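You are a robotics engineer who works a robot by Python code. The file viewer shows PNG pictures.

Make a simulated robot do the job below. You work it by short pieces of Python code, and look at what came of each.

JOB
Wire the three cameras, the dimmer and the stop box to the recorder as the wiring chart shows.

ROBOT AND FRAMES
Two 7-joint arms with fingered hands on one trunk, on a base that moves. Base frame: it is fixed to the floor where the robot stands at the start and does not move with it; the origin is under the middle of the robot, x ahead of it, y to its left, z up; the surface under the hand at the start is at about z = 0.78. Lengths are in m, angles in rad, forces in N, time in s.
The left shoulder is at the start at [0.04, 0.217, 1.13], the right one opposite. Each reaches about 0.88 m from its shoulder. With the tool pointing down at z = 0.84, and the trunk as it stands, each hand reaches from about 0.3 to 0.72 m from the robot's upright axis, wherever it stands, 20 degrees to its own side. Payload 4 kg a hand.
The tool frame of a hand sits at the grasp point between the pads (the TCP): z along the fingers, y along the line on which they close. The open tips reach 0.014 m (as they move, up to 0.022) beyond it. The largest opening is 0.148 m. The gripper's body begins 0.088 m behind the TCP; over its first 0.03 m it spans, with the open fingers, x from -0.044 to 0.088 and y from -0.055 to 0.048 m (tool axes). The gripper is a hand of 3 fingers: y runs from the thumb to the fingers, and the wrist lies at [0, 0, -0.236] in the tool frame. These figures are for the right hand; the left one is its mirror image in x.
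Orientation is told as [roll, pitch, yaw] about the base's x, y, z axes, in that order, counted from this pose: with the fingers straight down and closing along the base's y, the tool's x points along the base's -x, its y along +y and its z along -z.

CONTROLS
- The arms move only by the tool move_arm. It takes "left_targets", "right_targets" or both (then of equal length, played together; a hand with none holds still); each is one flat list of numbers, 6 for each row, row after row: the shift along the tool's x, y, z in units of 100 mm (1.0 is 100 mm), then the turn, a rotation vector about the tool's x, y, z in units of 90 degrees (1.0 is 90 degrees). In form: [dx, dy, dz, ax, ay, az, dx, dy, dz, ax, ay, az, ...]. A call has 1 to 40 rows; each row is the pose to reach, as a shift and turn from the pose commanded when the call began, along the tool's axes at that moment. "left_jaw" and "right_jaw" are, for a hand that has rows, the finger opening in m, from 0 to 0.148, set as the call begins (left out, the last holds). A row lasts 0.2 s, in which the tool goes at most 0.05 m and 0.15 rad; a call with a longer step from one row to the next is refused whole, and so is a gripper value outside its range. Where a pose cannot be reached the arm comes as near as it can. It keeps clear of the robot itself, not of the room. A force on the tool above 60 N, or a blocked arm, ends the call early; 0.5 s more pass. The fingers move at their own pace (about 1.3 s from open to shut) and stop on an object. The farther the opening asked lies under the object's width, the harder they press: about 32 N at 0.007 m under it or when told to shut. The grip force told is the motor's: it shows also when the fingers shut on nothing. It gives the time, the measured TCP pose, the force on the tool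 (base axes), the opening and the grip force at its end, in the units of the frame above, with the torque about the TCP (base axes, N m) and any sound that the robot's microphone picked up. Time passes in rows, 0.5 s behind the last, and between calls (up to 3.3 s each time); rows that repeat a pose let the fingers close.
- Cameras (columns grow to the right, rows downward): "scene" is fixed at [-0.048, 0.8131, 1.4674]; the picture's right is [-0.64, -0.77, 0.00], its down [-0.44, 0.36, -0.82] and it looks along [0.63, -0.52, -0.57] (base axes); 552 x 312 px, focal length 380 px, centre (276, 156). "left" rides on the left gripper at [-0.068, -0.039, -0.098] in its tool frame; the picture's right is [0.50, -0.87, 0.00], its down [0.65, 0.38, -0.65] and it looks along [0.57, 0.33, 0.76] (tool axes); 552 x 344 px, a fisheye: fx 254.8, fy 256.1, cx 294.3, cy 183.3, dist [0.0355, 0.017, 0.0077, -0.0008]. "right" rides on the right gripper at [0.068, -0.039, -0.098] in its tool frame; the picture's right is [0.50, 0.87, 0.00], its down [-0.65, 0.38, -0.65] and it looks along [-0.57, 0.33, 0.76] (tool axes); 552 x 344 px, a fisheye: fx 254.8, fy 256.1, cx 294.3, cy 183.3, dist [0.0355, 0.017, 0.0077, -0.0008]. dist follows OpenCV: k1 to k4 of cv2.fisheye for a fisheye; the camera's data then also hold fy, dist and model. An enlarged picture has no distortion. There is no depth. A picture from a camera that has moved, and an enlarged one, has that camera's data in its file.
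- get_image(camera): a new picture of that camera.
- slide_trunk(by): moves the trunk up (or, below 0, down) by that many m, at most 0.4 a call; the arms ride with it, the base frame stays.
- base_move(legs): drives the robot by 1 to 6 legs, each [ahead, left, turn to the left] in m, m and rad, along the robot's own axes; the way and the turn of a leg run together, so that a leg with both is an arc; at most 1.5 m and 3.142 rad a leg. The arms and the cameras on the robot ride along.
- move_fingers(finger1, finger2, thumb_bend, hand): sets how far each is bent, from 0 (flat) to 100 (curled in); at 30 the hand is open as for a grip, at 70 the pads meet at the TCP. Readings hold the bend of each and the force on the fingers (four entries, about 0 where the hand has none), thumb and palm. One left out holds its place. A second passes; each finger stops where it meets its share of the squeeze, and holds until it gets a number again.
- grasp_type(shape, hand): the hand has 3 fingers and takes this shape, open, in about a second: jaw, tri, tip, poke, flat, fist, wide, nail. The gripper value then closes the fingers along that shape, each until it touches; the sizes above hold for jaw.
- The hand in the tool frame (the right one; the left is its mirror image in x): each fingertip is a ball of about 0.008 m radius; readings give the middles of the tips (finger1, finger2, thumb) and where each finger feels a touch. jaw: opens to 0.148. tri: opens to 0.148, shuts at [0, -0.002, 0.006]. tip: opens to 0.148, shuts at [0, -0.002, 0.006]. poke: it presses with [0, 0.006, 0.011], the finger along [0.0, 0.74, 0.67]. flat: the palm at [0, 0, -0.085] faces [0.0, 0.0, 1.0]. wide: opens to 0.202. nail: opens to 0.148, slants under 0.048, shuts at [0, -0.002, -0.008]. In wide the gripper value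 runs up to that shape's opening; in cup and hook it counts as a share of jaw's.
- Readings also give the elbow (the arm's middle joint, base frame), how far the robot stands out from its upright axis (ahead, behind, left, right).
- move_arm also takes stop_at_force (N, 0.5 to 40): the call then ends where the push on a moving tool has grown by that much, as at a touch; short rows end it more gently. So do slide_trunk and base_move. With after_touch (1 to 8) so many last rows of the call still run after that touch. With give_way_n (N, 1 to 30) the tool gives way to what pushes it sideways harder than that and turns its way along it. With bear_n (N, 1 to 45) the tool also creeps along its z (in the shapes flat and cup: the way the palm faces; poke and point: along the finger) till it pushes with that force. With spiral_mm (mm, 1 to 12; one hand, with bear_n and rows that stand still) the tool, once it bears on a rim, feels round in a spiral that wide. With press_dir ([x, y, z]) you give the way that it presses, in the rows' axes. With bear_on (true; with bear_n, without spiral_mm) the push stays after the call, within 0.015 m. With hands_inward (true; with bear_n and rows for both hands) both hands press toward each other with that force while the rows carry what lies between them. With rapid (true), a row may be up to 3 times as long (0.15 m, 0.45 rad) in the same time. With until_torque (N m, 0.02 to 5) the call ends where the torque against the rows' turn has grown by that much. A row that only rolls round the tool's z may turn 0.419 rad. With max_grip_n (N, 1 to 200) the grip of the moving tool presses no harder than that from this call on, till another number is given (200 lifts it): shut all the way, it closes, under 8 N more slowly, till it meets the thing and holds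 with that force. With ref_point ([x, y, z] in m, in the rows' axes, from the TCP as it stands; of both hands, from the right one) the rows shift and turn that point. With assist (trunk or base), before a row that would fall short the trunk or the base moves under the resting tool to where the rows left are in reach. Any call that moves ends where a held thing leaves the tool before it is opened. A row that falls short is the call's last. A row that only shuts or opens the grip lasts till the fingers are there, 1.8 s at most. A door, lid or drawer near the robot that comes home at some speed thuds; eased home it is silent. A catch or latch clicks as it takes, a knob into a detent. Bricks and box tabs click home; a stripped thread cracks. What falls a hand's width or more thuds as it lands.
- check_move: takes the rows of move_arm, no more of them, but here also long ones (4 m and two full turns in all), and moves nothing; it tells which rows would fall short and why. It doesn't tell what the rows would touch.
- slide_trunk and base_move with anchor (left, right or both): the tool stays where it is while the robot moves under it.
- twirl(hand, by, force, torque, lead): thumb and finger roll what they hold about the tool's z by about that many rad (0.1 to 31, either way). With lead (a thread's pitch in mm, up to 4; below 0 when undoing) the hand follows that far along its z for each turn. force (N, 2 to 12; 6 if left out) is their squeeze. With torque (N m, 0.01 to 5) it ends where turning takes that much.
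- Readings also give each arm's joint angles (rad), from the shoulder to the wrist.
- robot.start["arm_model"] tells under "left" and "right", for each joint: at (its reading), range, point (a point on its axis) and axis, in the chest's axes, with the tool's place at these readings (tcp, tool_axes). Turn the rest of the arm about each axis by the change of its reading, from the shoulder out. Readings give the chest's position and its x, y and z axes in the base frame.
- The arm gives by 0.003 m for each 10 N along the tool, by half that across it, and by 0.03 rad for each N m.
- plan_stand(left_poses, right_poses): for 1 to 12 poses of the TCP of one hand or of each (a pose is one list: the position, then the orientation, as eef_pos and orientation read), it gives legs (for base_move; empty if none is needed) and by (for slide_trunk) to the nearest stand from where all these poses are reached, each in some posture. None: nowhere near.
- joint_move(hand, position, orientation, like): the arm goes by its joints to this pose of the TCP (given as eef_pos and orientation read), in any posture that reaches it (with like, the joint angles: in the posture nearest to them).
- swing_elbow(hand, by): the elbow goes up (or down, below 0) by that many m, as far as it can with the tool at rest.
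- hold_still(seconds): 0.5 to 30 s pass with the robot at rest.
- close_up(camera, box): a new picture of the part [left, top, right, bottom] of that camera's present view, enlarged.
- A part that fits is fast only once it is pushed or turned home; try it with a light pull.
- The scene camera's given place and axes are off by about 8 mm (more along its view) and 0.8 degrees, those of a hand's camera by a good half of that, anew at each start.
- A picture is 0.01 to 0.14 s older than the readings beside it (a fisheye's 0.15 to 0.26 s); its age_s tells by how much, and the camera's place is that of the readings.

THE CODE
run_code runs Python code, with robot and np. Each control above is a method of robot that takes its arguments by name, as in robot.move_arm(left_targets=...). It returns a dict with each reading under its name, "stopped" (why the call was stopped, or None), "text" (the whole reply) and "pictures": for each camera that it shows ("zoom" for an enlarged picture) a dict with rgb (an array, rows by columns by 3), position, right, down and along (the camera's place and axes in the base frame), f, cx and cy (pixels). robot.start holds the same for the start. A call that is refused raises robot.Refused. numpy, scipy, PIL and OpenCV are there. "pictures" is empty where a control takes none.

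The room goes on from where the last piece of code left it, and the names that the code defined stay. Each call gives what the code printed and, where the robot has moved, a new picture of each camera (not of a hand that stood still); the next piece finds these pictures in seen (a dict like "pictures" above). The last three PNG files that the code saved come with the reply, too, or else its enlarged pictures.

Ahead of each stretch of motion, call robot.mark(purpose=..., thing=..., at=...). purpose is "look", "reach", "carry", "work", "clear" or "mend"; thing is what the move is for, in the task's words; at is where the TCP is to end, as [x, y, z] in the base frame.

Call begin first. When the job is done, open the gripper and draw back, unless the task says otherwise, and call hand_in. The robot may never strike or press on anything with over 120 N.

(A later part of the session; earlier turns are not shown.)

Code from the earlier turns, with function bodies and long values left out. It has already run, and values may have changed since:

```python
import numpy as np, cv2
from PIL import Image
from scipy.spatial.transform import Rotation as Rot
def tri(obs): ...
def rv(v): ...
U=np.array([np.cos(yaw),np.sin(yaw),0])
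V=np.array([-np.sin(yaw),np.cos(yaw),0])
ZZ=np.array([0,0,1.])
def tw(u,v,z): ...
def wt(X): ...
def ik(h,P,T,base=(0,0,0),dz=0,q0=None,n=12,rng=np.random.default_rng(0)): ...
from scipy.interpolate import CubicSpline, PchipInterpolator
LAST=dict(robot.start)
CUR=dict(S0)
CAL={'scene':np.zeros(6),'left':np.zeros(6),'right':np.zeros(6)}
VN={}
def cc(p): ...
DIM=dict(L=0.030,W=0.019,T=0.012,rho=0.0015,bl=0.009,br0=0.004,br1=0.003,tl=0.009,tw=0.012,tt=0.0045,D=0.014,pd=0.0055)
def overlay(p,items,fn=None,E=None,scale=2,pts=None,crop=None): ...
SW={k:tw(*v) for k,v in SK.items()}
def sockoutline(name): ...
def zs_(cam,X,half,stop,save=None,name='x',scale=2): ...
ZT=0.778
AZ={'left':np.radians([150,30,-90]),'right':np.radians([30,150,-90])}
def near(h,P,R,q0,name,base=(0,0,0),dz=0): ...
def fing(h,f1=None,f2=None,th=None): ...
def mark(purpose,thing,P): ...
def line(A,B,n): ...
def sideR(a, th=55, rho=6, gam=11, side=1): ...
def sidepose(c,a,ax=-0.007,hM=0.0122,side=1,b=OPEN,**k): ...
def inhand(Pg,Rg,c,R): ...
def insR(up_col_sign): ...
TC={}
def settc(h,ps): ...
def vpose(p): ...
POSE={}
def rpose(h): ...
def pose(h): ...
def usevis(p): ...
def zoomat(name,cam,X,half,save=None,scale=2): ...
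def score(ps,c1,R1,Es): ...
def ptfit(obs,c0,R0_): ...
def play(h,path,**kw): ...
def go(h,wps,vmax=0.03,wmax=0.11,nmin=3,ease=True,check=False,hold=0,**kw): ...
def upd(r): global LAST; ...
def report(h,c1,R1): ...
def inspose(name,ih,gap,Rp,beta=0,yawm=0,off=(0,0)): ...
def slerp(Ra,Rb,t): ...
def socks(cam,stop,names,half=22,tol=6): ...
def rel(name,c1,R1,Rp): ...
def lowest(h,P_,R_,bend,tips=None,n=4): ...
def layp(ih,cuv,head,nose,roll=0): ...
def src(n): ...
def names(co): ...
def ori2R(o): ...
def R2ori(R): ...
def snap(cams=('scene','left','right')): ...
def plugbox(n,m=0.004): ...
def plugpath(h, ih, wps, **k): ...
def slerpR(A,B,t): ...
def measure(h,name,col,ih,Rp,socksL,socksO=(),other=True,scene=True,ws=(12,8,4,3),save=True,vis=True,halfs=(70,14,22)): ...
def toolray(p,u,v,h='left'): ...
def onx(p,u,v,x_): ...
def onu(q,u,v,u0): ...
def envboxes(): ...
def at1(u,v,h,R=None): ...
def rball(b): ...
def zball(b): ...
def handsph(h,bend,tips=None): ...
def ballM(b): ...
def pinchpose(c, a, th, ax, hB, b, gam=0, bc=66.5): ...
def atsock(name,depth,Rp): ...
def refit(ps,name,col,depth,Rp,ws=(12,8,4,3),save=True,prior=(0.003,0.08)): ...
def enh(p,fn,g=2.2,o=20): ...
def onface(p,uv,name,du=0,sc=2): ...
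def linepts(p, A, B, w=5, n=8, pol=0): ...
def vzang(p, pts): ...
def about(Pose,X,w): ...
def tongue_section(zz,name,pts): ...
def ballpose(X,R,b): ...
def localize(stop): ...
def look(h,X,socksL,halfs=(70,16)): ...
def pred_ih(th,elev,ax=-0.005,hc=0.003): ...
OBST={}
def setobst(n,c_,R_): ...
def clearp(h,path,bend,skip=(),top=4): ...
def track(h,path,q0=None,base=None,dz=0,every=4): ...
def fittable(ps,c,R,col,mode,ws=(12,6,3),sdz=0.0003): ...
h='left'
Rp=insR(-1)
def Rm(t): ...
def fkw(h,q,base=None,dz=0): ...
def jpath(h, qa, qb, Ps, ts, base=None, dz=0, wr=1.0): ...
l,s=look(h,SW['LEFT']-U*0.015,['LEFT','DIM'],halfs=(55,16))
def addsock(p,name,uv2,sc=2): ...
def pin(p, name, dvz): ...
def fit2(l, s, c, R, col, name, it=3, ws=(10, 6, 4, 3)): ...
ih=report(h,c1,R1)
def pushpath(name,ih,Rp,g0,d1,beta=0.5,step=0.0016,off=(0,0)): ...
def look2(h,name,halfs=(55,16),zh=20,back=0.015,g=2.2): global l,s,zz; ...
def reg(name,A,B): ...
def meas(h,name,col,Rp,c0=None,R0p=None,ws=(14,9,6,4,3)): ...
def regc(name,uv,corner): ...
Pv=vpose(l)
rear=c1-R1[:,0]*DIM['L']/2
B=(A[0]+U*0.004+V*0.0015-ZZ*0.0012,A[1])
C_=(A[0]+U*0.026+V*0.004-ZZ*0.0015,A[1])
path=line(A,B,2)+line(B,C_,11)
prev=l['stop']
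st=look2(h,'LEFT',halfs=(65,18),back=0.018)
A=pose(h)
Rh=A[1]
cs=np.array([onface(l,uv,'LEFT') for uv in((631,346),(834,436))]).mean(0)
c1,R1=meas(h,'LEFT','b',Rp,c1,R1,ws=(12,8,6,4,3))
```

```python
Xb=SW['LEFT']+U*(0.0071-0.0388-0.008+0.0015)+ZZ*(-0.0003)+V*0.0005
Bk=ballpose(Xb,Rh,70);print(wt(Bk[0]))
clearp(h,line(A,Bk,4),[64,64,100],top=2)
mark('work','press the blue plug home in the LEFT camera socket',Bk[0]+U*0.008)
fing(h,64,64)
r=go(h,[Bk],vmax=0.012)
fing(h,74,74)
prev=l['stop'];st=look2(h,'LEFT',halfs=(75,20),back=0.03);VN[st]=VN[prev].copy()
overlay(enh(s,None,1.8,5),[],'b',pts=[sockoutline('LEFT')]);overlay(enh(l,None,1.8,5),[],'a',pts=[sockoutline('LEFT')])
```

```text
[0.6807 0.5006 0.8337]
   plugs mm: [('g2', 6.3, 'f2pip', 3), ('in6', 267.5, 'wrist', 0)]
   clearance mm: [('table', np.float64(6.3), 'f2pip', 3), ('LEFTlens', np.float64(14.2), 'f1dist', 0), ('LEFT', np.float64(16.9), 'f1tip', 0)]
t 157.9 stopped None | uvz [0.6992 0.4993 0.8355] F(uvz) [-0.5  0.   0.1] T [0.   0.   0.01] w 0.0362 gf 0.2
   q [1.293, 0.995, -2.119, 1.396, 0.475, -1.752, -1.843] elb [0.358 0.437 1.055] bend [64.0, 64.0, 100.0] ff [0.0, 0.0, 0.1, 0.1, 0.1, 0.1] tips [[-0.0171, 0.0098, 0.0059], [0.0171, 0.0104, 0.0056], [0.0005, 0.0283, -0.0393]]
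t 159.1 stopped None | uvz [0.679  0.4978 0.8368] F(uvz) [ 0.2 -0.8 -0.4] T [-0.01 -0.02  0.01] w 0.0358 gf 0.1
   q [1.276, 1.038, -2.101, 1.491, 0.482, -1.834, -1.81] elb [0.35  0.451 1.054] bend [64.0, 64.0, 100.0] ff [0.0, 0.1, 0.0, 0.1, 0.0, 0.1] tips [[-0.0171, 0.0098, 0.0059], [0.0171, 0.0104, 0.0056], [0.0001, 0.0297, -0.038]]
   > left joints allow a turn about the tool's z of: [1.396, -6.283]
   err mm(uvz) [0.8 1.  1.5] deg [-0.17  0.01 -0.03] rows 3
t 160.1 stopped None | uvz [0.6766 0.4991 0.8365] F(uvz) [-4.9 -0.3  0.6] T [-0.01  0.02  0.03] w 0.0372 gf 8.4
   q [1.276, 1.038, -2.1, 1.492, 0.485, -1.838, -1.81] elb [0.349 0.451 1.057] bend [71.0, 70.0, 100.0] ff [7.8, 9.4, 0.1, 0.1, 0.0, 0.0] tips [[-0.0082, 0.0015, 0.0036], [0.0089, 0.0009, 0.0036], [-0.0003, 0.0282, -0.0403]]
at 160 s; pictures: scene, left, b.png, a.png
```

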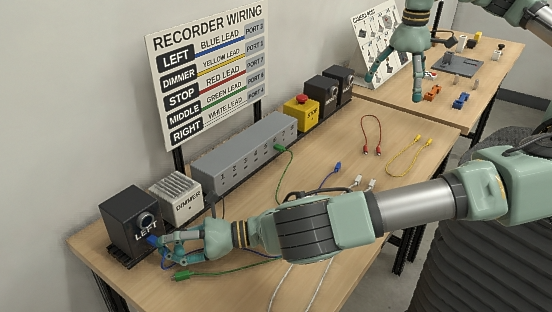

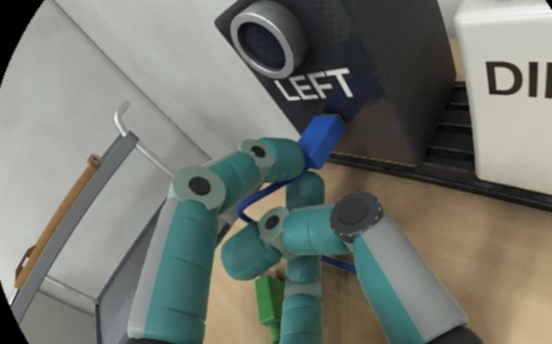

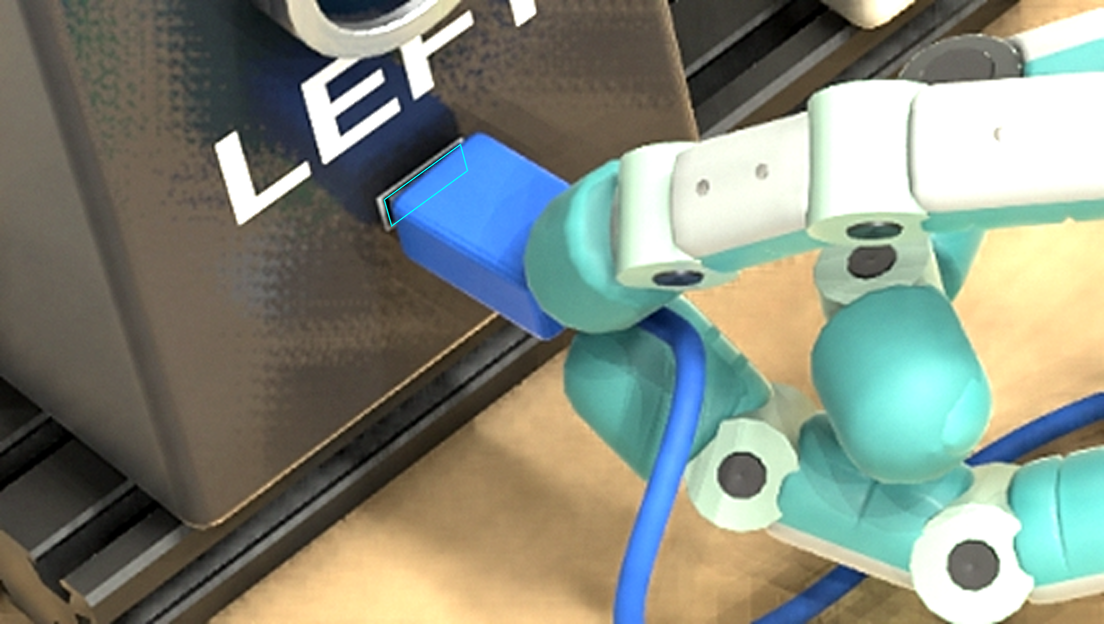

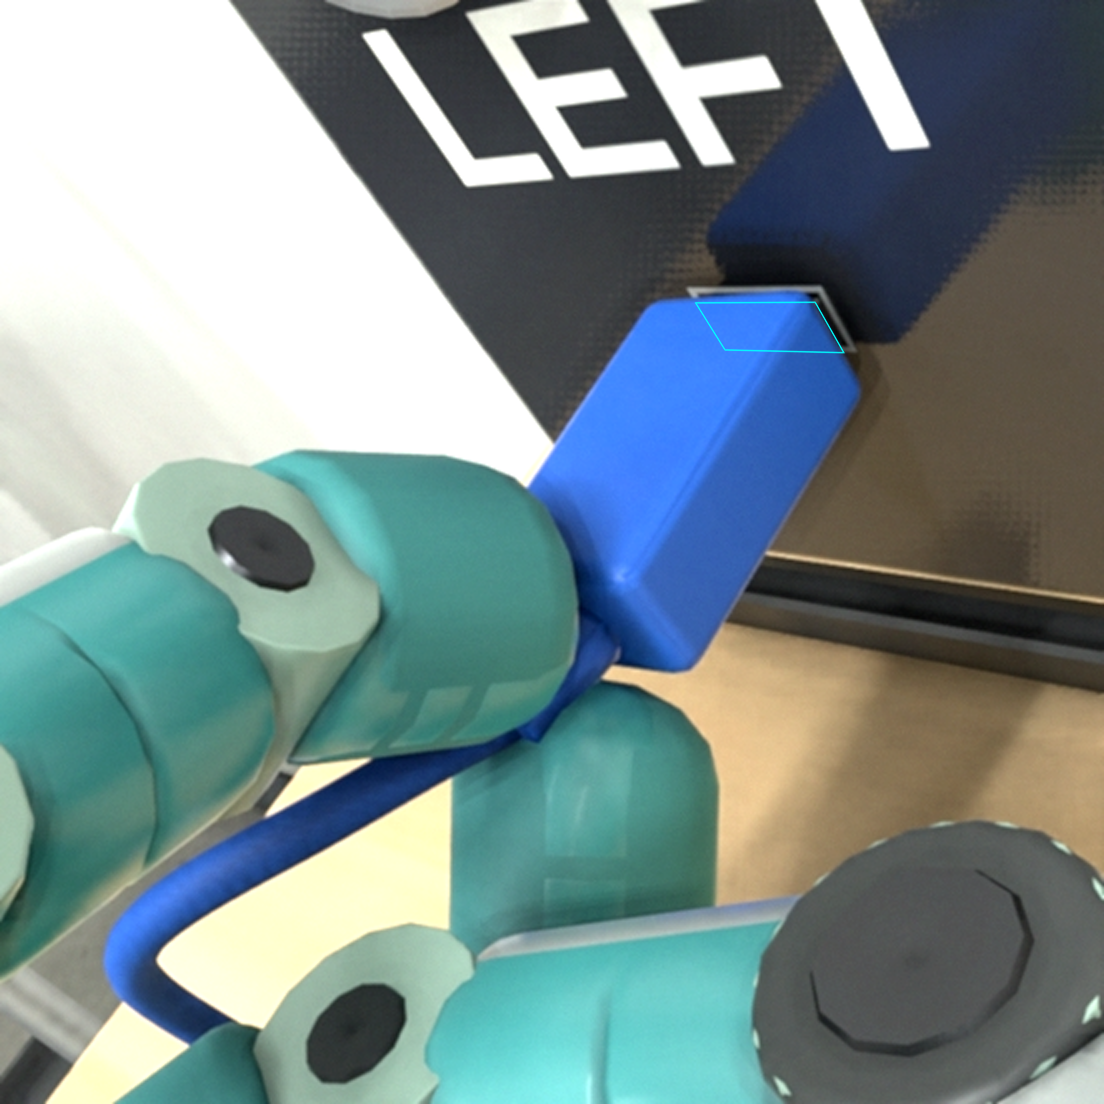

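```python
A=pose(h);print(wt(A[0]),POSE[h][0],LAST['clock'])
B=(A[0]+U*0.002+V*0.0015-ZZ*0.0007,A[1]);C_=(A[0]+U*0.014+V*0.0045-ZZ*0.001,A[1])
path=[B]+line(B,C_,6)
mark('work','press the blue plug home in the LEFT camera socket',A[0]+U*0.008)
r=play(h,path)
prev=l['stop'];st=look2(h,'LEFT',halfs=(65,18),back=0.018);VN[st]=VN[prev].copy()
overlay(enh(s,None,1.8,5),[],'b',pts=[sockoutline('LEFT')]);overlay(enh(l,None,1.8,5),[],'a',pts=[sockoutline('LEFT')])
```

```text
[0.6766 0.4991 0.8365] 159.1 160.1
t 162.1 stopped None | uvz [0.6832 0.499  0.8347] F(uvz) [-24.9  -5.5   2.7] T [ 0.07 -0.03  0.24] w 0.0358 gf 16.1
   q [1.272, 1.012, -2.101, 1.438, 0.485, -1.796, -1.829] elb [0.356 0.441 1.051] bend [69.0, 69.0, 100.0] ff [17.6, 15.2, 0.0, 0.1, 0.0, 0.0] tips [[-0.0094, 0.0066, 0.0052], [0.0087, 0.0043, 0.0052], [-0.0003, 0.0282, -0.0403]]
   > left joints allow a turn about the tool's z of: [1.396, -6.283]
   > heard: snap
   err mm(uvz) [-7.4 -4.7 -0.8] deg [-0.4   0.17  0.16] rows 7
at 162 s; pictures: scene, left, b.png, a.png
```

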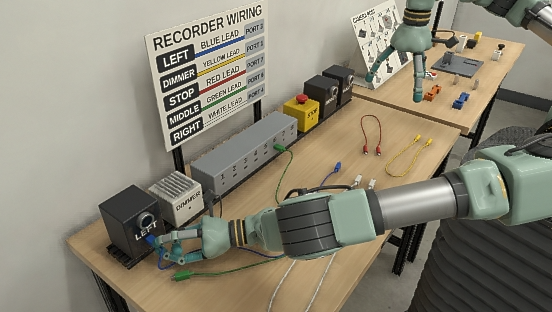

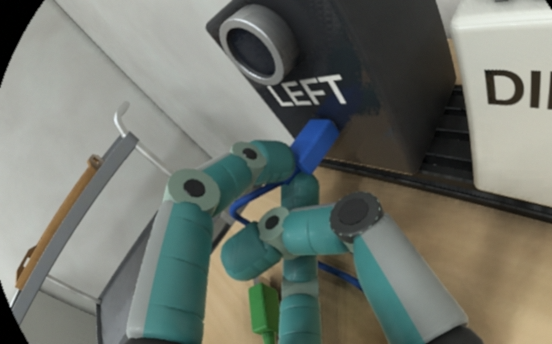

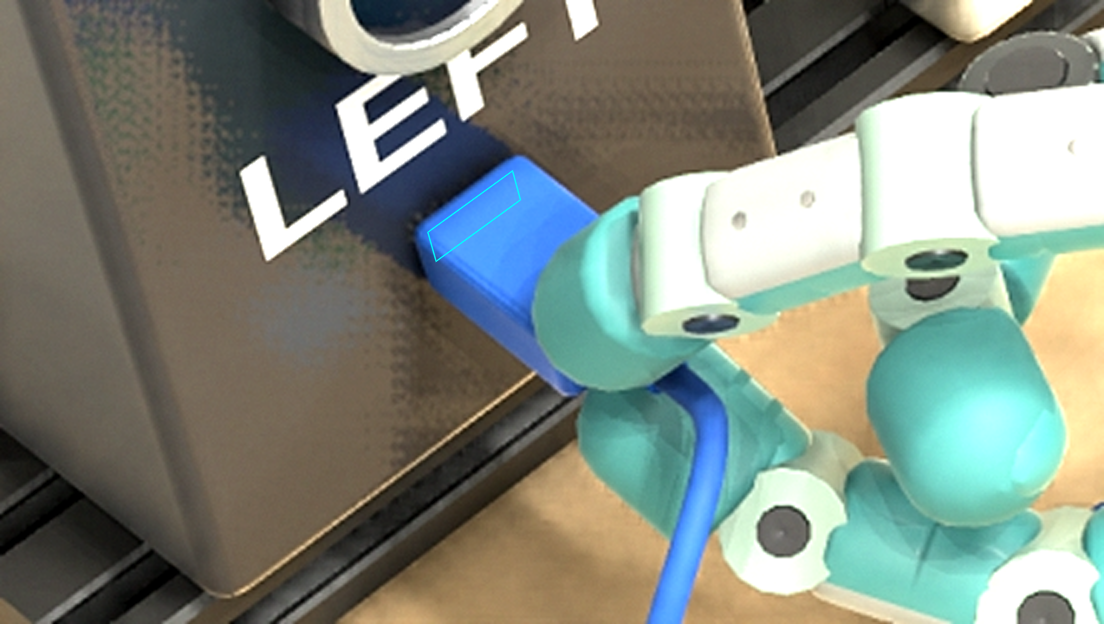

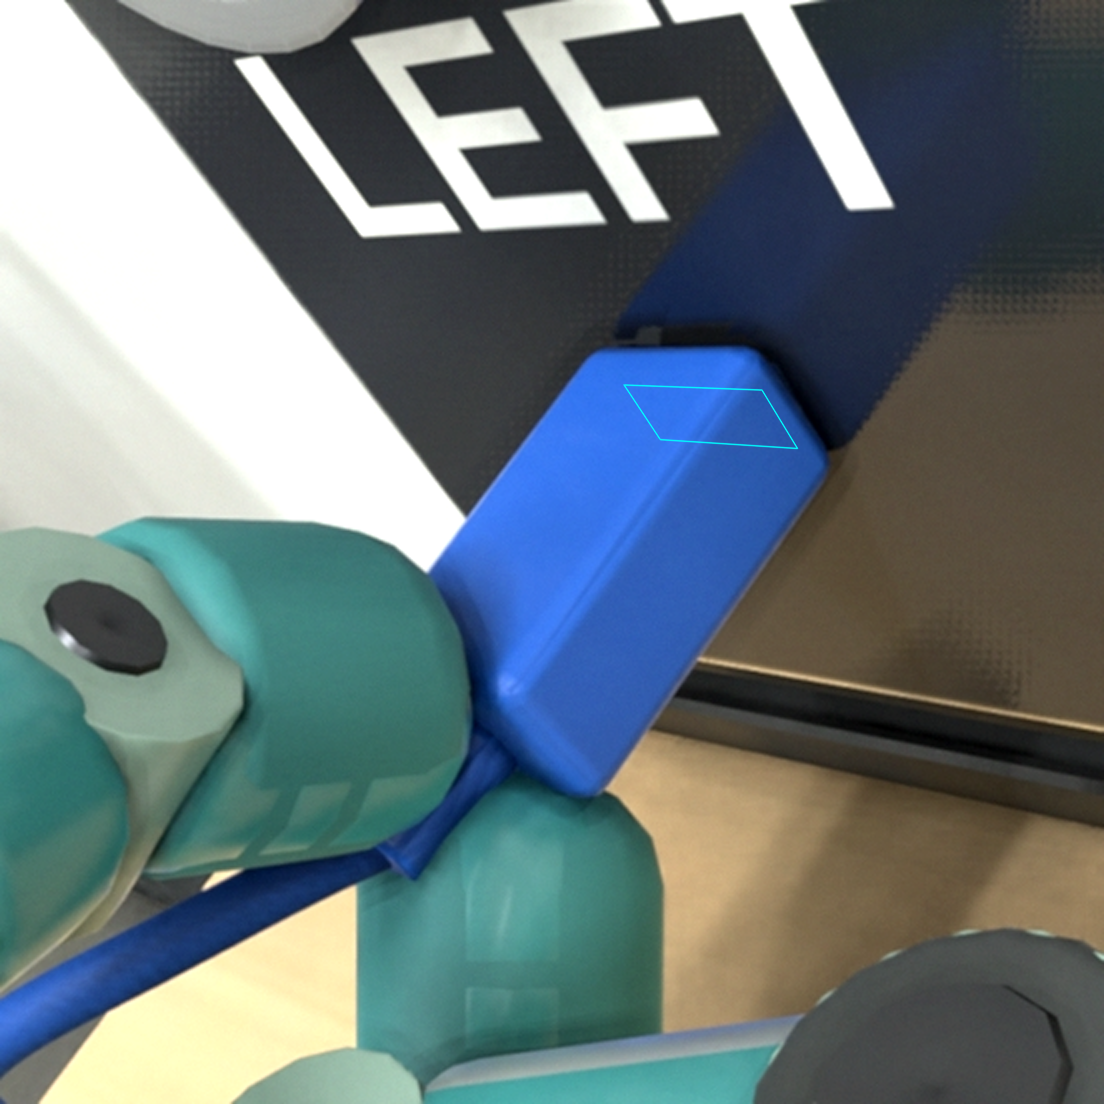

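```python
PUSH=(A,C_)
setobst('inLEFT',*atsock('LEFT',0.0094,Rp))
snap(('scene','right'))
cb,Rb=OBST['b2']
s=zs_('scene',cb,20,'S',name='s');rr_=zs_('right',cb,22,'R0',name='rr')
print(CAL['right'],VN.get('R0'))
cb1,Rb1,Es=fittable([s],cb,Rb,'b','stand',ws=(30,16,8,4))
overlay(enh(s,None,1.4,5),[(cb1,Rb1,'b')],'b',Es[0]);overlay(enh(rr_,None,1.4,5),[(cb1,Rb1,'b')],'a')
Image.fromarray(cv2.resize(CUR['scene']['rgb'],None,fx=2,fy=2,interpolation=cv2.INTER_CUBIC)).save('c.png')
```

```text
[ 0.0072  0.0026 -0.0036  0.0016  0.0041  0.0004] [ 0.0001 -0.     -0.0004  0.0009  0.002  -0.0014]
  table fit uvz [ 0.5472 -0.0279  0.7871] yaw -77.1 dz 0.0 n [98] med 0.14
at 162 s; pictures: b.png, a.png, c.png
```

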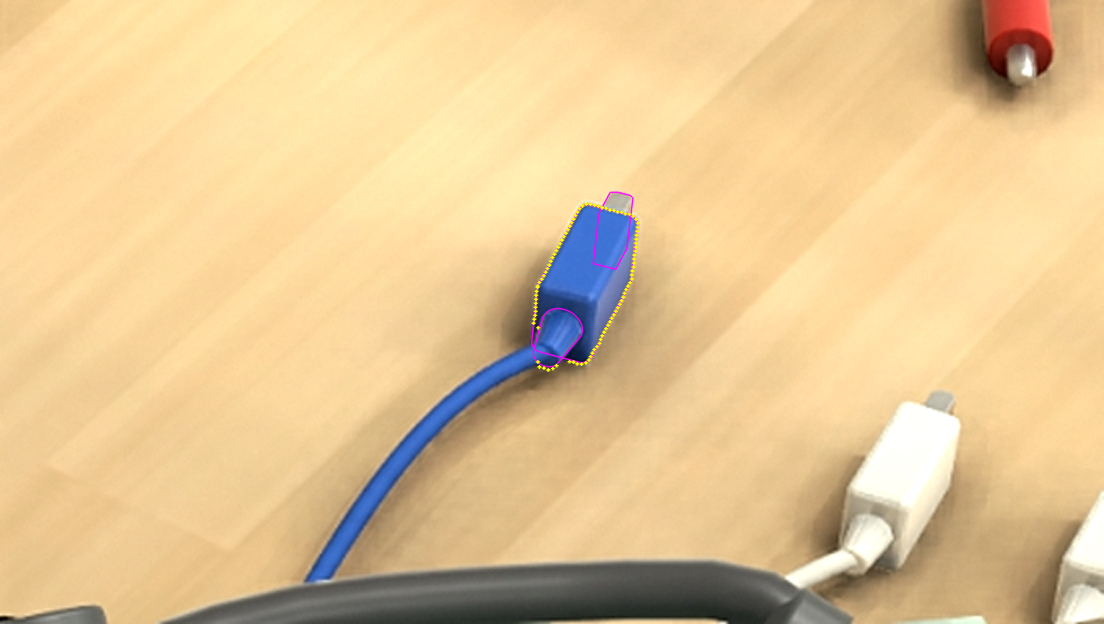

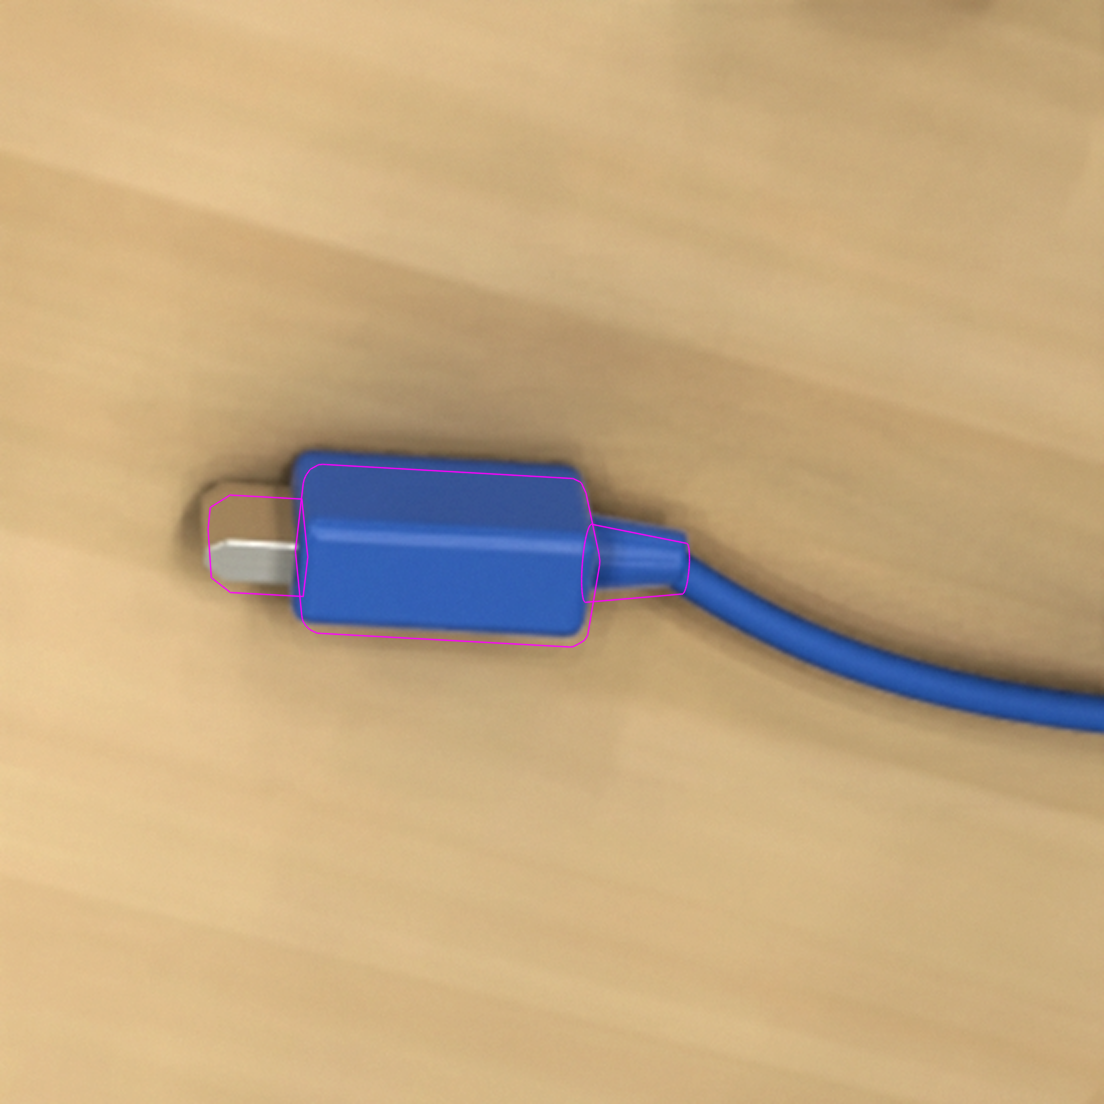

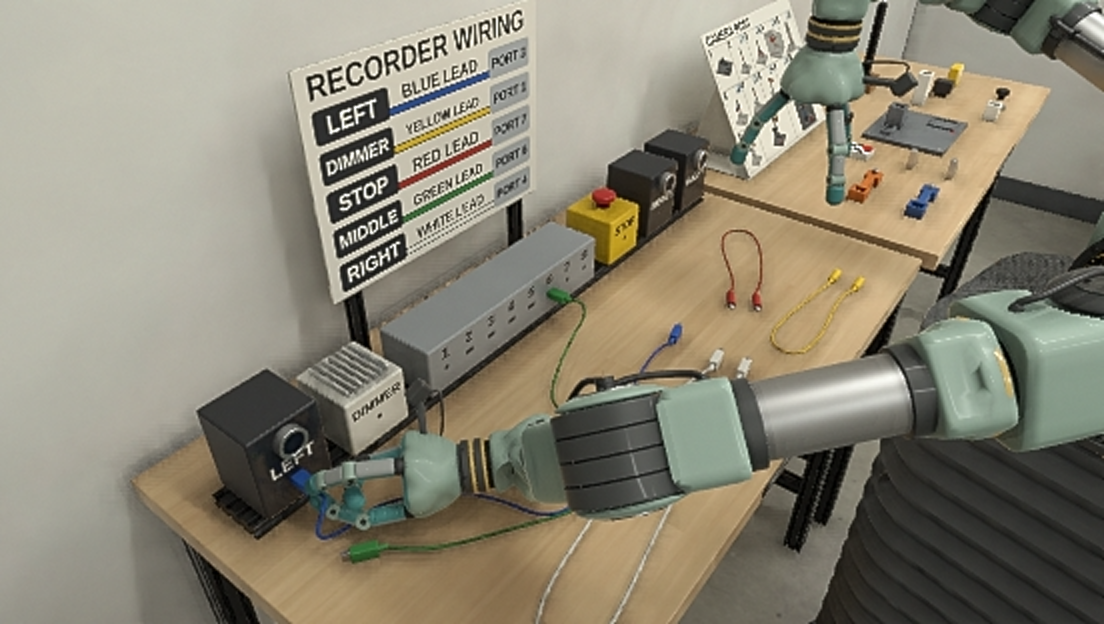

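```python
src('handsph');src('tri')
Xg=tw(0.65,0.07,0.80)
s=zs_('scene',Xg,45,'S',name='s');rr_=zs_('right',Xg,55,'R0',name='rr')
overlay(s,[],'b');overlay(rr_,[],'a')
```

```text
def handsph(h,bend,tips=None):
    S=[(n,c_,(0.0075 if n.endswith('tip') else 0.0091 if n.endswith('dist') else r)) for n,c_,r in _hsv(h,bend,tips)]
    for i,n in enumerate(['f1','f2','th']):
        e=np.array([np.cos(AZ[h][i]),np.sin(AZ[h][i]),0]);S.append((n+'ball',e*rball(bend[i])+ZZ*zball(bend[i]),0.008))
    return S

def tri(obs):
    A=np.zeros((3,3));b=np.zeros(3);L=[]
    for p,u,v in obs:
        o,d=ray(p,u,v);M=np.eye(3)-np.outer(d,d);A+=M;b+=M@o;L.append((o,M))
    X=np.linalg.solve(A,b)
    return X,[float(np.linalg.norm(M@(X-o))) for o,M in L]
at 162 s; pictures: b.png, a.png
```

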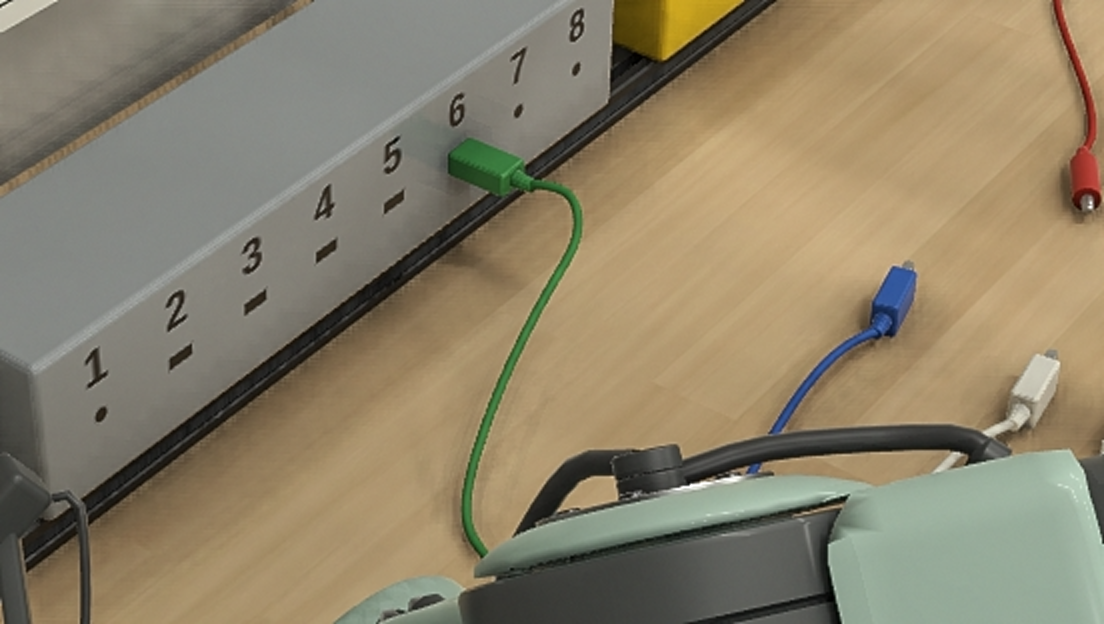

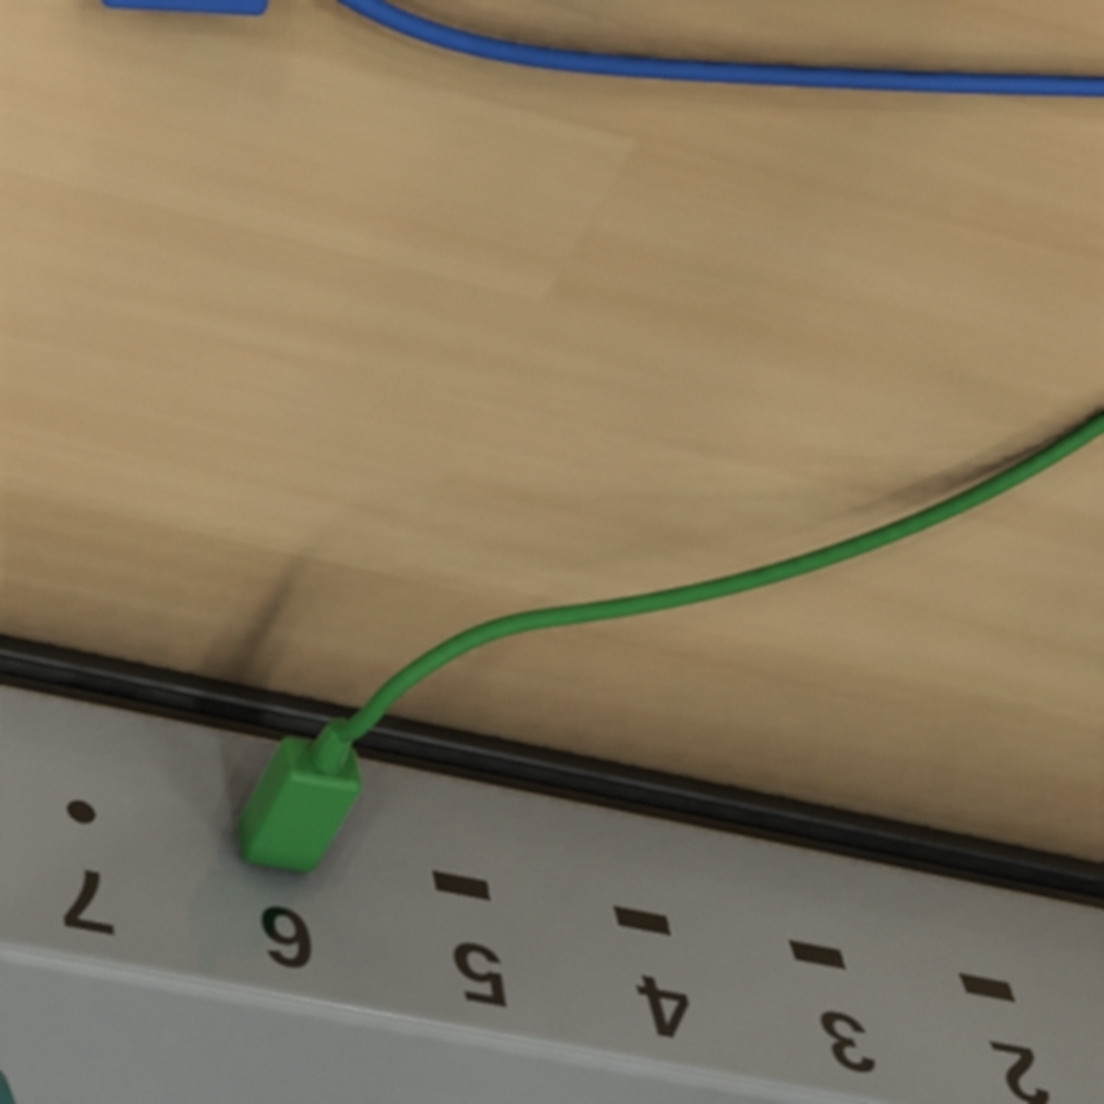

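```python
def cable3d(pa,A_,pb,B_,n=14,sc=2):
    def dens(Q,m):
        Q=(np.array(Q,float)+0.5)/sc-0.5;s_=np.r_[0,np.cumsum(np.linalg.norm(np.diff(Q,axis=0),axis=1))];return PchipInterpolator(s_,Q)(np.linspace(0,s_[-1],m))
    qa,qb=cc(pa),cc(pb);Bd=dens(B_,300);out=[];j0=0
    for a_ in dens(A_,n):
        res=[tri([(qa,*a_),(qb,*b_)]) for b_ in Bd[j0:]];e=[r_[1][0]+(0.01 if r_[0][2]<ZT-0.003 or r_[0][2]>0.87 else 0) for r_ in res];j=int(np.argmin(e));out.append(res[j][0]);j0+=j
        print(wt(res[j][0]).round(3),round(e[j]*1000,1))
    return np.array(out)
GC=cable3d(s,[(530,184),(560,189),(577,215),(570,255),(540,305),(505,380),(475,460),(467,510),(483,552)],rr_,[(350,735),(400,682),(460,644),(520,623),(620,606),(750,580),(880,538),(1000,482),(1100,420)])
```

```text
[0.681 0.052 0.835] 1.0
[0.666 0.051 0.839] 0.1
[0.651 0.06  0.835] 0.1
[0.644 0.075 0.83 ] 0.1
[0.64  0.09  0.826] 0.0
[0.64  0.103 0.82 ] 0.0
[0.636 0.117 0.816] 0.0
[0.633 0.131 0.811] 0.0
[0.63  0.143 0.805] 0.0
[0.627 0.155 0.799] 0.0
[0.623 0.167 0.793] 0.1
[0.618 0.178 0.787] 0.1
[0.61  0.189 0.782] 0.0
[0.597 0.197 0.78 ] 0.3
at 162 s; pictures: none, as the robot has not moved
```

```python
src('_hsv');print(AZ)
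Q2=rv([0,0,np.radians(-120)])   # virtual frame of the pair (f2, thumb): its -y points to finger 1
print((Q2@np.array([0,-1,0])).round(2),'f1 dir',np.cos(AZ['left'][0]).round(2),np.sin(AZ['left'][0]).round(2))
def cabclear(h,path,bend,CB,top=3):
    S=handsph(h,bend);C=np.array([s_[1] for s_ in S]);Rr=np.array([s_[2] for s_ in S]);res={}
    sg=np.r_[0,np.cumsum(np.linalg.norm(np.diff(CB,axis=0),axis=1))];ss=np.arange(0,sg[-1],0.002);D_=PchipInterpolator(sg,CB)(ss)
    for P_,R_ in path:
        d=np.linalg.norm((C@R_.T+P_)[:,None]-D_[None],axis=2)-Rr[:,None]-0.002
        for i in range(len(S)):
            j=int(np.argmin(d[i]))
            if S[i][0] not in res or d[i,j]<res[S[i][0]][0]: res[S[i][0]]=(d[i,j],ss[j])
    print('   cable mm:',[(k,round(float(v[0])*1000,1),'at',round(float(v[1])*1000)) for k,v in sorted(res.items(),key=lambda x_:x_[1][0])[:top]])
ihA=(np.array([-0.002,0,0.0108]),ih[1].copy())
Mx_=np.diag([-1.,1,1]);Mp=np.diag([1.,1,-1])
ihB=(Q2@Mx_@ihA[0],Q2@Mx_@ihA[1]@Mp)
for nm in(3,4):
    for lab,ih_,Rp_,bend in(('from right',ihA,insR(-1),[69,69,100]),('from left',ihB,insR(1),[100,69,69])):
        pa=[inspose(nm,ih_,g_,Rp_,1) for g_ in(0.02,0.004,-0.009,-0.015)]
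        print(nm,lab,'z',wt(pa[0][1][:,2]).round(2),'cam',wt(pa[0][0]+pa[0][1]@TC['left'][0]).round(3));clearp(h,pa,bend,skip=['b2','w1'],top=2);cabclear(h,pa,bend,GC,5)
```

```text
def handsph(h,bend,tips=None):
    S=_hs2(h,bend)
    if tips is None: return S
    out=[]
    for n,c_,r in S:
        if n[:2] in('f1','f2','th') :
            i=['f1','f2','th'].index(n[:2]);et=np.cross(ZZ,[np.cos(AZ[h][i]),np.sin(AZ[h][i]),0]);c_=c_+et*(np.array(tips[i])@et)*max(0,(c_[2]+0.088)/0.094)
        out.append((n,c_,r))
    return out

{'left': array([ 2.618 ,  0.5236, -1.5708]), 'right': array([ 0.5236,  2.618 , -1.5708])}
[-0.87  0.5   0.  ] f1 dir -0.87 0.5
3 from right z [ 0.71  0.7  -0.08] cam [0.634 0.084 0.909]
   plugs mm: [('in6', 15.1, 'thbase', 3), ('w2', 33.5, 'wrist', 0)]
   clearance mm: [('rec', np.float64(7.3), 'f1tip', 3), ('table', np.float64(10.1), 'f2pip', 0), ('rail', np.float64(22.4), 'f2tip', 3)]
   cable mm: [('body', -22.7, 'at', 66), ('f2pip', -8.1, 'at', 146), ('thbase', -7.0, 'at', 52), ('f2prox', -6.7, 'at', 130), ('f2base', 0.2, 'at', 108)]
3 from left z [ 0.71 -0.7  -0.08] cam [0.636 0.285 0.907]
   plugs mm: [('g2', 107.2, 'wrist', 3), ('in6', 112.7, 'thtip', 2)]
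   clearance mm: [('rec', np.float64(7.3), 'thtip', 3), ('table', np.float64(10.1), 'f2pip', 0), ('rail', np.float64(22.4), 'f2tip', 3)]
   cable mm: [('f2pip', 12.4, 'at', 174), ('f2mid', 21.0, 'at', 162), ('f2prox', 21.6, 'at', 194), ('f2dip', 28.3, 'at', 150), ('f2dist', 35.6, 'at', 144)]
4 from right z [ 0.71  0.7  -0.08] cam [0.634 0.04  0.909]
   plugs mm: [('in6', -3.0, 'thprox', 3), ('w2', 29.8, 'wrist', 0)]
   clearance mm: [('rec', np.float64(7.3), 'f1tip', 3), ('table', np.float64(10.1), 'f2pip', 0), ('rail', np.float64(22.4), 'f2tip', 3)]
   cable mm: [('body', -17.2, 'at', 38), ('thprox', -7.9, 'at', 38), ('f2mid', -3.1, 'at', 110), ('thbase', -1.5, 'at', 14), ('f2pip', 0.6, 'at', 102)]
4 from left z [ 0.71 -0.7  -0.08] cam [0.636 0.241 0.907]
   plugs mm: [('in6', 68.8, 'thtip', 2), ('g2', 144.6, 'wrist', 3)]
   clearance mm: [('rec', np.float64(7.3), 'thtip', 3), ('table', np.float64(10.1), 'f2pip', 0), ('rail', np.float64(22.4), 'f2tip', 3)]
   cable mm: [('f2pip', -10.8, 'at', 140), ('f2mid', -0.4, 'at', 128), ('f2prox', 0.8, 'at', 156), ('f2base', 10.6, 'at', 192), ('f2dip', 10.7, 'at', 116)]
at 162 s; pictures: none, as the robot has not moved
```

```python
def selfclear(bend,i):
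    S=handsph(h,bend);nm=['f1','f2','th'][i]
    A_=[s_ for s_ in S if s_[0][:2]==nm and 'base' not in s_[0]];B_=[s_ for s_ in S if s_[0][:2] in('f1','f2','th') and s_[0][:2]!=nm and 'base' not in s_[0]]
    return min((np.linalg.norm(a_[1]-b_[1])-a_[2]-b_[2],a_[0],b_[0]) for a_ in A_ for b_ in B_)
for op in(64,62,60):
    print(op,min((round(selfclear([b,op,op],0)[0]*1000,1),b) for b in range(64,101,2)))
def V2(Pose): return Pose[0],Pose[1]@Q2.T
cw,Rw_=OBST['w1'];print(wt(cw),wt(Rw_[:,0]))
Gw=V2(pinchpose(cw,Rw_[:,0],48,-0.004,0.0114,64,gam=-10,bc=67))
print('grasp');[print(s_[0].round(2),wt(s_[1]).round(2),'m %.2f'%s_[2]) for s_ in sorted(ik(h,*Gw,n=24),key=lambda s:-s[2])[:12]]
I4=inspose(4,ihB,0.004,insR(1),1)
print('ins');[print(s_[0].round(2),wt(s_[1]).round(2),'m %.2f'%s_[2]) for s_ in sorted(ik(h,*I4,n=24),key=lambda s:-s[2])[:14]]
clearp(h,[Gw],[100,64,64],top=3)
```

```text
64 (np.float64(4.7), 78)
62 (np.float64(7.5), 78)
60 (np.float64(10.6), 80)
[ 0.4714 -0.0098  0.7867] [ 0.1356 -0.9908  0.    ]
grasp
[ 0.3   0.54 -0.38  2.13  1.44 -1.56  1.21] [0.25 0.35 0.83] m 0.38
[ 1.01  0.95 -1.47  2.13  1.08 -0.72  1.52] [0.35 0.43 1.01] m 0.38
[ 0.4   0.69 -0.58  2.13  1.38 -1.34  1.25] [0.27 0.38 0.87] m 0.38
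[ 0.27  0.47 -0.3   2.13  1.47 -1.66  1.2 ] [0.24 0.33 0.82] m 0.38
[ 0.56  0.83 -0.85  2.13  1.3  -1.1   1.31] [0.3  0.41 0.92] m 0.38
[ 0.63  0.86 -0.95  2.13 -2.42  1.03 -2.36] [0.31 0.42 0.93] m 0.38
[ 0.78  0.92 -1.16  2.13 -2.41  0.89 -2.21] [0.33 0.43 0.97] m 0.38
[ 0.89  0.94 -1.31  2.13 -2.41  0.81 -2.11] [0.34 0.43 0.99] m 0.38
[ 1.    0.95 -1.45  2.13 -2.43  0.73 -2.01] [0.35 0.43 1.01] m 0.38
[ 1.14  0.95 -1.64  2.13 -2.47  0.64 -1.86] [0.36 0.43 1.03] m 0.38
[ 1.39  0.92 -1.97  2.13 -2.65  0.49 -1.51] [0.38 0.41 1.08] m 0.21
[ 1.51  0.88 -2.15  2.13 -2.84  0.42 -1.23] [0.4 0.4 1.1] m 0.03
ins
[ 0.3   0.7  -0.31  1.47 -1.19  0.45 -1.93] [0.25 0.4  0.87] m 1.05
[ 0.27  0.62 -0.17  1.47 -1.41  0.58 -1.86] [0.25 0.38 0.85] m 1.02
[ 0.93  1.03 -1.55  1.47 -1.77 -0.55 -0.31] [0.33 0.45 1.  ] m 1.01
[ 0.27  0.59 -0.13  1.47 -1.47  0.61 -1.85] [0.24 0.37 0.84] m 1.00
[ 0.26  0.5   0.    1.47  1.89 -0.74  1.68] [0.24 0.35 0.83] m 0.91
[ 0.34  0.79 -0.46  1.47 -0.86  0.35 -2.11] [0.26 0.42 0.89] m 0.89
[ 1.02  1.02 -1.69  1.47 -1.68 -0.61 -0.33] [0.34 0.45 1.01] m 0.88
[ 0.64  0.98 -1.08  1.47 -2.29 -0.34 -0.06] [0.3  0.45 0.96] m 0.57
[ 1.07  1.02 -1.76  1.47  1.18  0.65  2.48] [0.34 0.45 1.02] m 0.52
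[ 1.05  1.02 -1.73  1.47  1.17  0.63  2.49] [0.34 0.45 1.02] m 0.51
[ 0.62  0.98 -1.04  1.47 -2.35 -0.33 -0.02] [0.3  0.45 0.96] m 0.51
[ 0.5  -0.04  0.83  1.47  1.56 -1.68  1.82] [0.28 0.16 0.82] m 0.36
[ 0.54  0.95 -0.91  1.47 -2.64 -0.29  0.19] [0.29 0.45 0.94] m 0.22
[ 0.88 -0.21  1.47  1.47  1.36 -2.24  1.75] [0.35 0.09 0.9 ] m 0.19
   plugs mm: [('w2', -6.1, 'thdip', 0), ('w1', 2.5, 'f2ball', 0), ('b2', 41.4, 'f2dist', 0)]
   clearance mm: [('table', np.float64(1.6), 'f2tip', 0), ('rec', np.float64(212.2), 'f2pip', 0), ('rail', np.float64(218.1), 'f2pip', 0)]
at 162 s; pictures: none, as the robot has not moved
```

```python
cw,Rw_=OBST['w2'];print(wt(cw),np.degrees(np.arctan2(wt(Rw_[:,0])[1],wt(Rw_[:,0])[0])))
Gw=V2(pinchpose(cw,Rw_[:,0],48,-0.004,0.0114,64,gam=-10,bc=67))
clearp(h,[Gw],[100,64,64],top=3)
Hw=(Gw[0]+ZZ*0.024,Gw[1])
A=PUSH[0]
Ret=(A[0]-U*0.05-V*0.055+ZZ*0.045,A[1])
qr=near(h,*Ret,LAST['left_joint angles'],'ret')
rvv=Rot.from_matrix(Hw[1]@Ret[1].T).as_rotvec();print(np.degrees(wt(rvv)),np.degrees(np.linalg.norm(rvv)))
for lab,qa in(('A',[1.01,0.95,-1.47,2.13,1.08,-0.72,1.52]),('B',[1.0,0.95,-1.45,2.13,-2.43,0.73,-2.01])):
    qh=near(h,*Hw,qa,'hover'+lab)
    ts=[0.2,0.4,0.6,0.8];Ps=[Ret[0]+(Hw[0]-Ret[0])*t+ZZ*z_ for t,z_ in zip(ts,[0.03,0.05,0.055,0.045])]
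    mid,qs=jpath(h,qr,qh,Ps,ts);tot=0;Rl=Ret[1]
    for (P_,R_),q in zip(mid+[Hw],qs+[qh]):
        tot+=np.linalg.norm(Rot.from_matrix(Rl.T@R_).as_rotvec());Rl=R_;print(wt(P_).round(3),wt(R_[:,2]).round(2),'cam',wt(P_+R_@TC['left'][0]).round(2),q.round(2))
    print('total deg',np.degrees(tot))
```

```text
[ 0.4316 -0.0152  0.7867] -82.00393134136333
   plugs mm: [('w2', 2.5, 'f2ball', 0), ('w1', 3.3, 'f2dip', 0), ('b2', 78.7, 'f2dip', 0)]
   clearance mm: [('table', np.float64(1.6), 'f2tip', 0), ('rec', np.float64(252.2), 'f2pip', 0), ('rail', np.float64(258.1), 'f2pip', 0)]
ret left [ 1.26  1.11 -1.96  1.84  0.68 -2.24 -1.74] elb [0.33 0.47 1.06] m 0.60
[  42.1209   37.0438 -120.0354] 132.49496536886053
hoverA left [ 0.98  0.96 -1.43  2.3   1.   -0.87  1.73] elb [0.35 0.43 1.01] m 0.21
[0.587 0.353 0.9  ] [ 0.82  0.41 -0.4 ] cam [0.51 0.36 1.  ] [ 1.3   1.26 -1.79  2.26  0.73 -1.99 -1.05]
[0.548 0.262 0.909] [ 0.82  0.07 -0.56] cam [0.46 0.33 0.96] [ 1.28  1.31 -1.64  2.47  0.8  -1.72 -0.35]
[0.509 0.171 0.903] [ 0.67 -0.28 -0.69] cam [0.4  0.23 0.91] [ 1.25  1.29 -1.51  2.5   0.95 -1.36  0.34]
[0.47  0.08  0.881] [ 0.5  -0.52 -0.69] cam [0.35 0.11 0.91] [ 1.14  1.16 -1.45  2.49  0.93 -1.15  1.03]
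[ 0.431 -0.011  0.825] [ 0.23 -0.71 -0.67] cam [0.35 0.01 0.92] [ 0.98  0.96 -1.43  2.3   1.   -0.87  1.73]
total deg 285.05093800201143
hoverB left [ 0.97  0.96 -1.41  2.3  -2.6   0.88 -1.88] elb [0.35 0.43 1.  ] m 0.21
[0.587 0.353 0.9  ] [ 0.97  0.19 -0.16] cam [0.51 0.33 0.99] [ 1.16  1.37 -1.89  2.22  0.02 -1.64 -1.77]
[0.548 0.262 0.909] [ 0.93 -0.34 -0.13] cam [0.47 0.29 1.  ] [ 1.05  1.5  -1.83  2.26 -0.64 -1.02 -1.8 ]
[0.509 0.171 0.903] [ 0.63 -0.74 -0.22] cam [0.44 0.21 1.  ] [ 1.03  1.49 -1.69  2.2  -1.29 -0.38 -1.83]
[0.47  0.08  0.881] [ 0.31 -0.83 -0.46] cam [0.41 0.11 0.98] [ 1.05  1.31 -1.51  2.23 -1.94  0.26 -1.85]
[ 0.431 -0.011  0.825] [ 0.23 -0.71 -0.67] cam [0.35 0.01 0.92] [ 0.97  0.96 -1.41  2.3  -2.6   0.88 -1.88]
total deg 169.5408610654648
at 162 s; pictures: none, as the robot has not moved
```

```python
A,C_=PUSH
B=(A[0]-U*0.0005+V*0.0005-ZZ*0.0005,A[1])
mark('work','light pull on the blue plug in the LEFT camera socket',B[0])
r=play(h,line(pose(h),B,4)+[B])
prev=l['stop'];st=look2(h,'LEFT',halfs=(65,18),back=0.018);VN[st]=VN[prev].copy()
overlay(enh(s,None,1.8,5),[],'b',pts=[sockoutline('LEFT')])
```

```text
t 163.5 stopped None | uvz [0.6811 0.4982 0.8356] F(uvz) [ 1.2  2.7 -0.5] T [-0.01  0.   -0.02] w 0.0363 gf 7.7
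   q [1.29, 1.033, -2.122, 1.491, 0.492, -1.834, -1.799] elb [0.35  0.449 1.059] bend [70.0, 70.0, 100.0] ff [6.9, 7.8, 0.0, 0.0, 0.0, 0.1] tips [[-0.0073, 0.003, 0.005], [0.0087, 0.0005, 0.0054], [0.0, 0.0288, -0.0391]]
   > left joints allow a turn about the tool's z of: [1.396, -6.283]
   err mm(uvz) [12.3  3.2  0.4] deg [ 0.75 -0.1  -0.3 ] rows 5
at 164 s; pictures: scene, left, b.png
```

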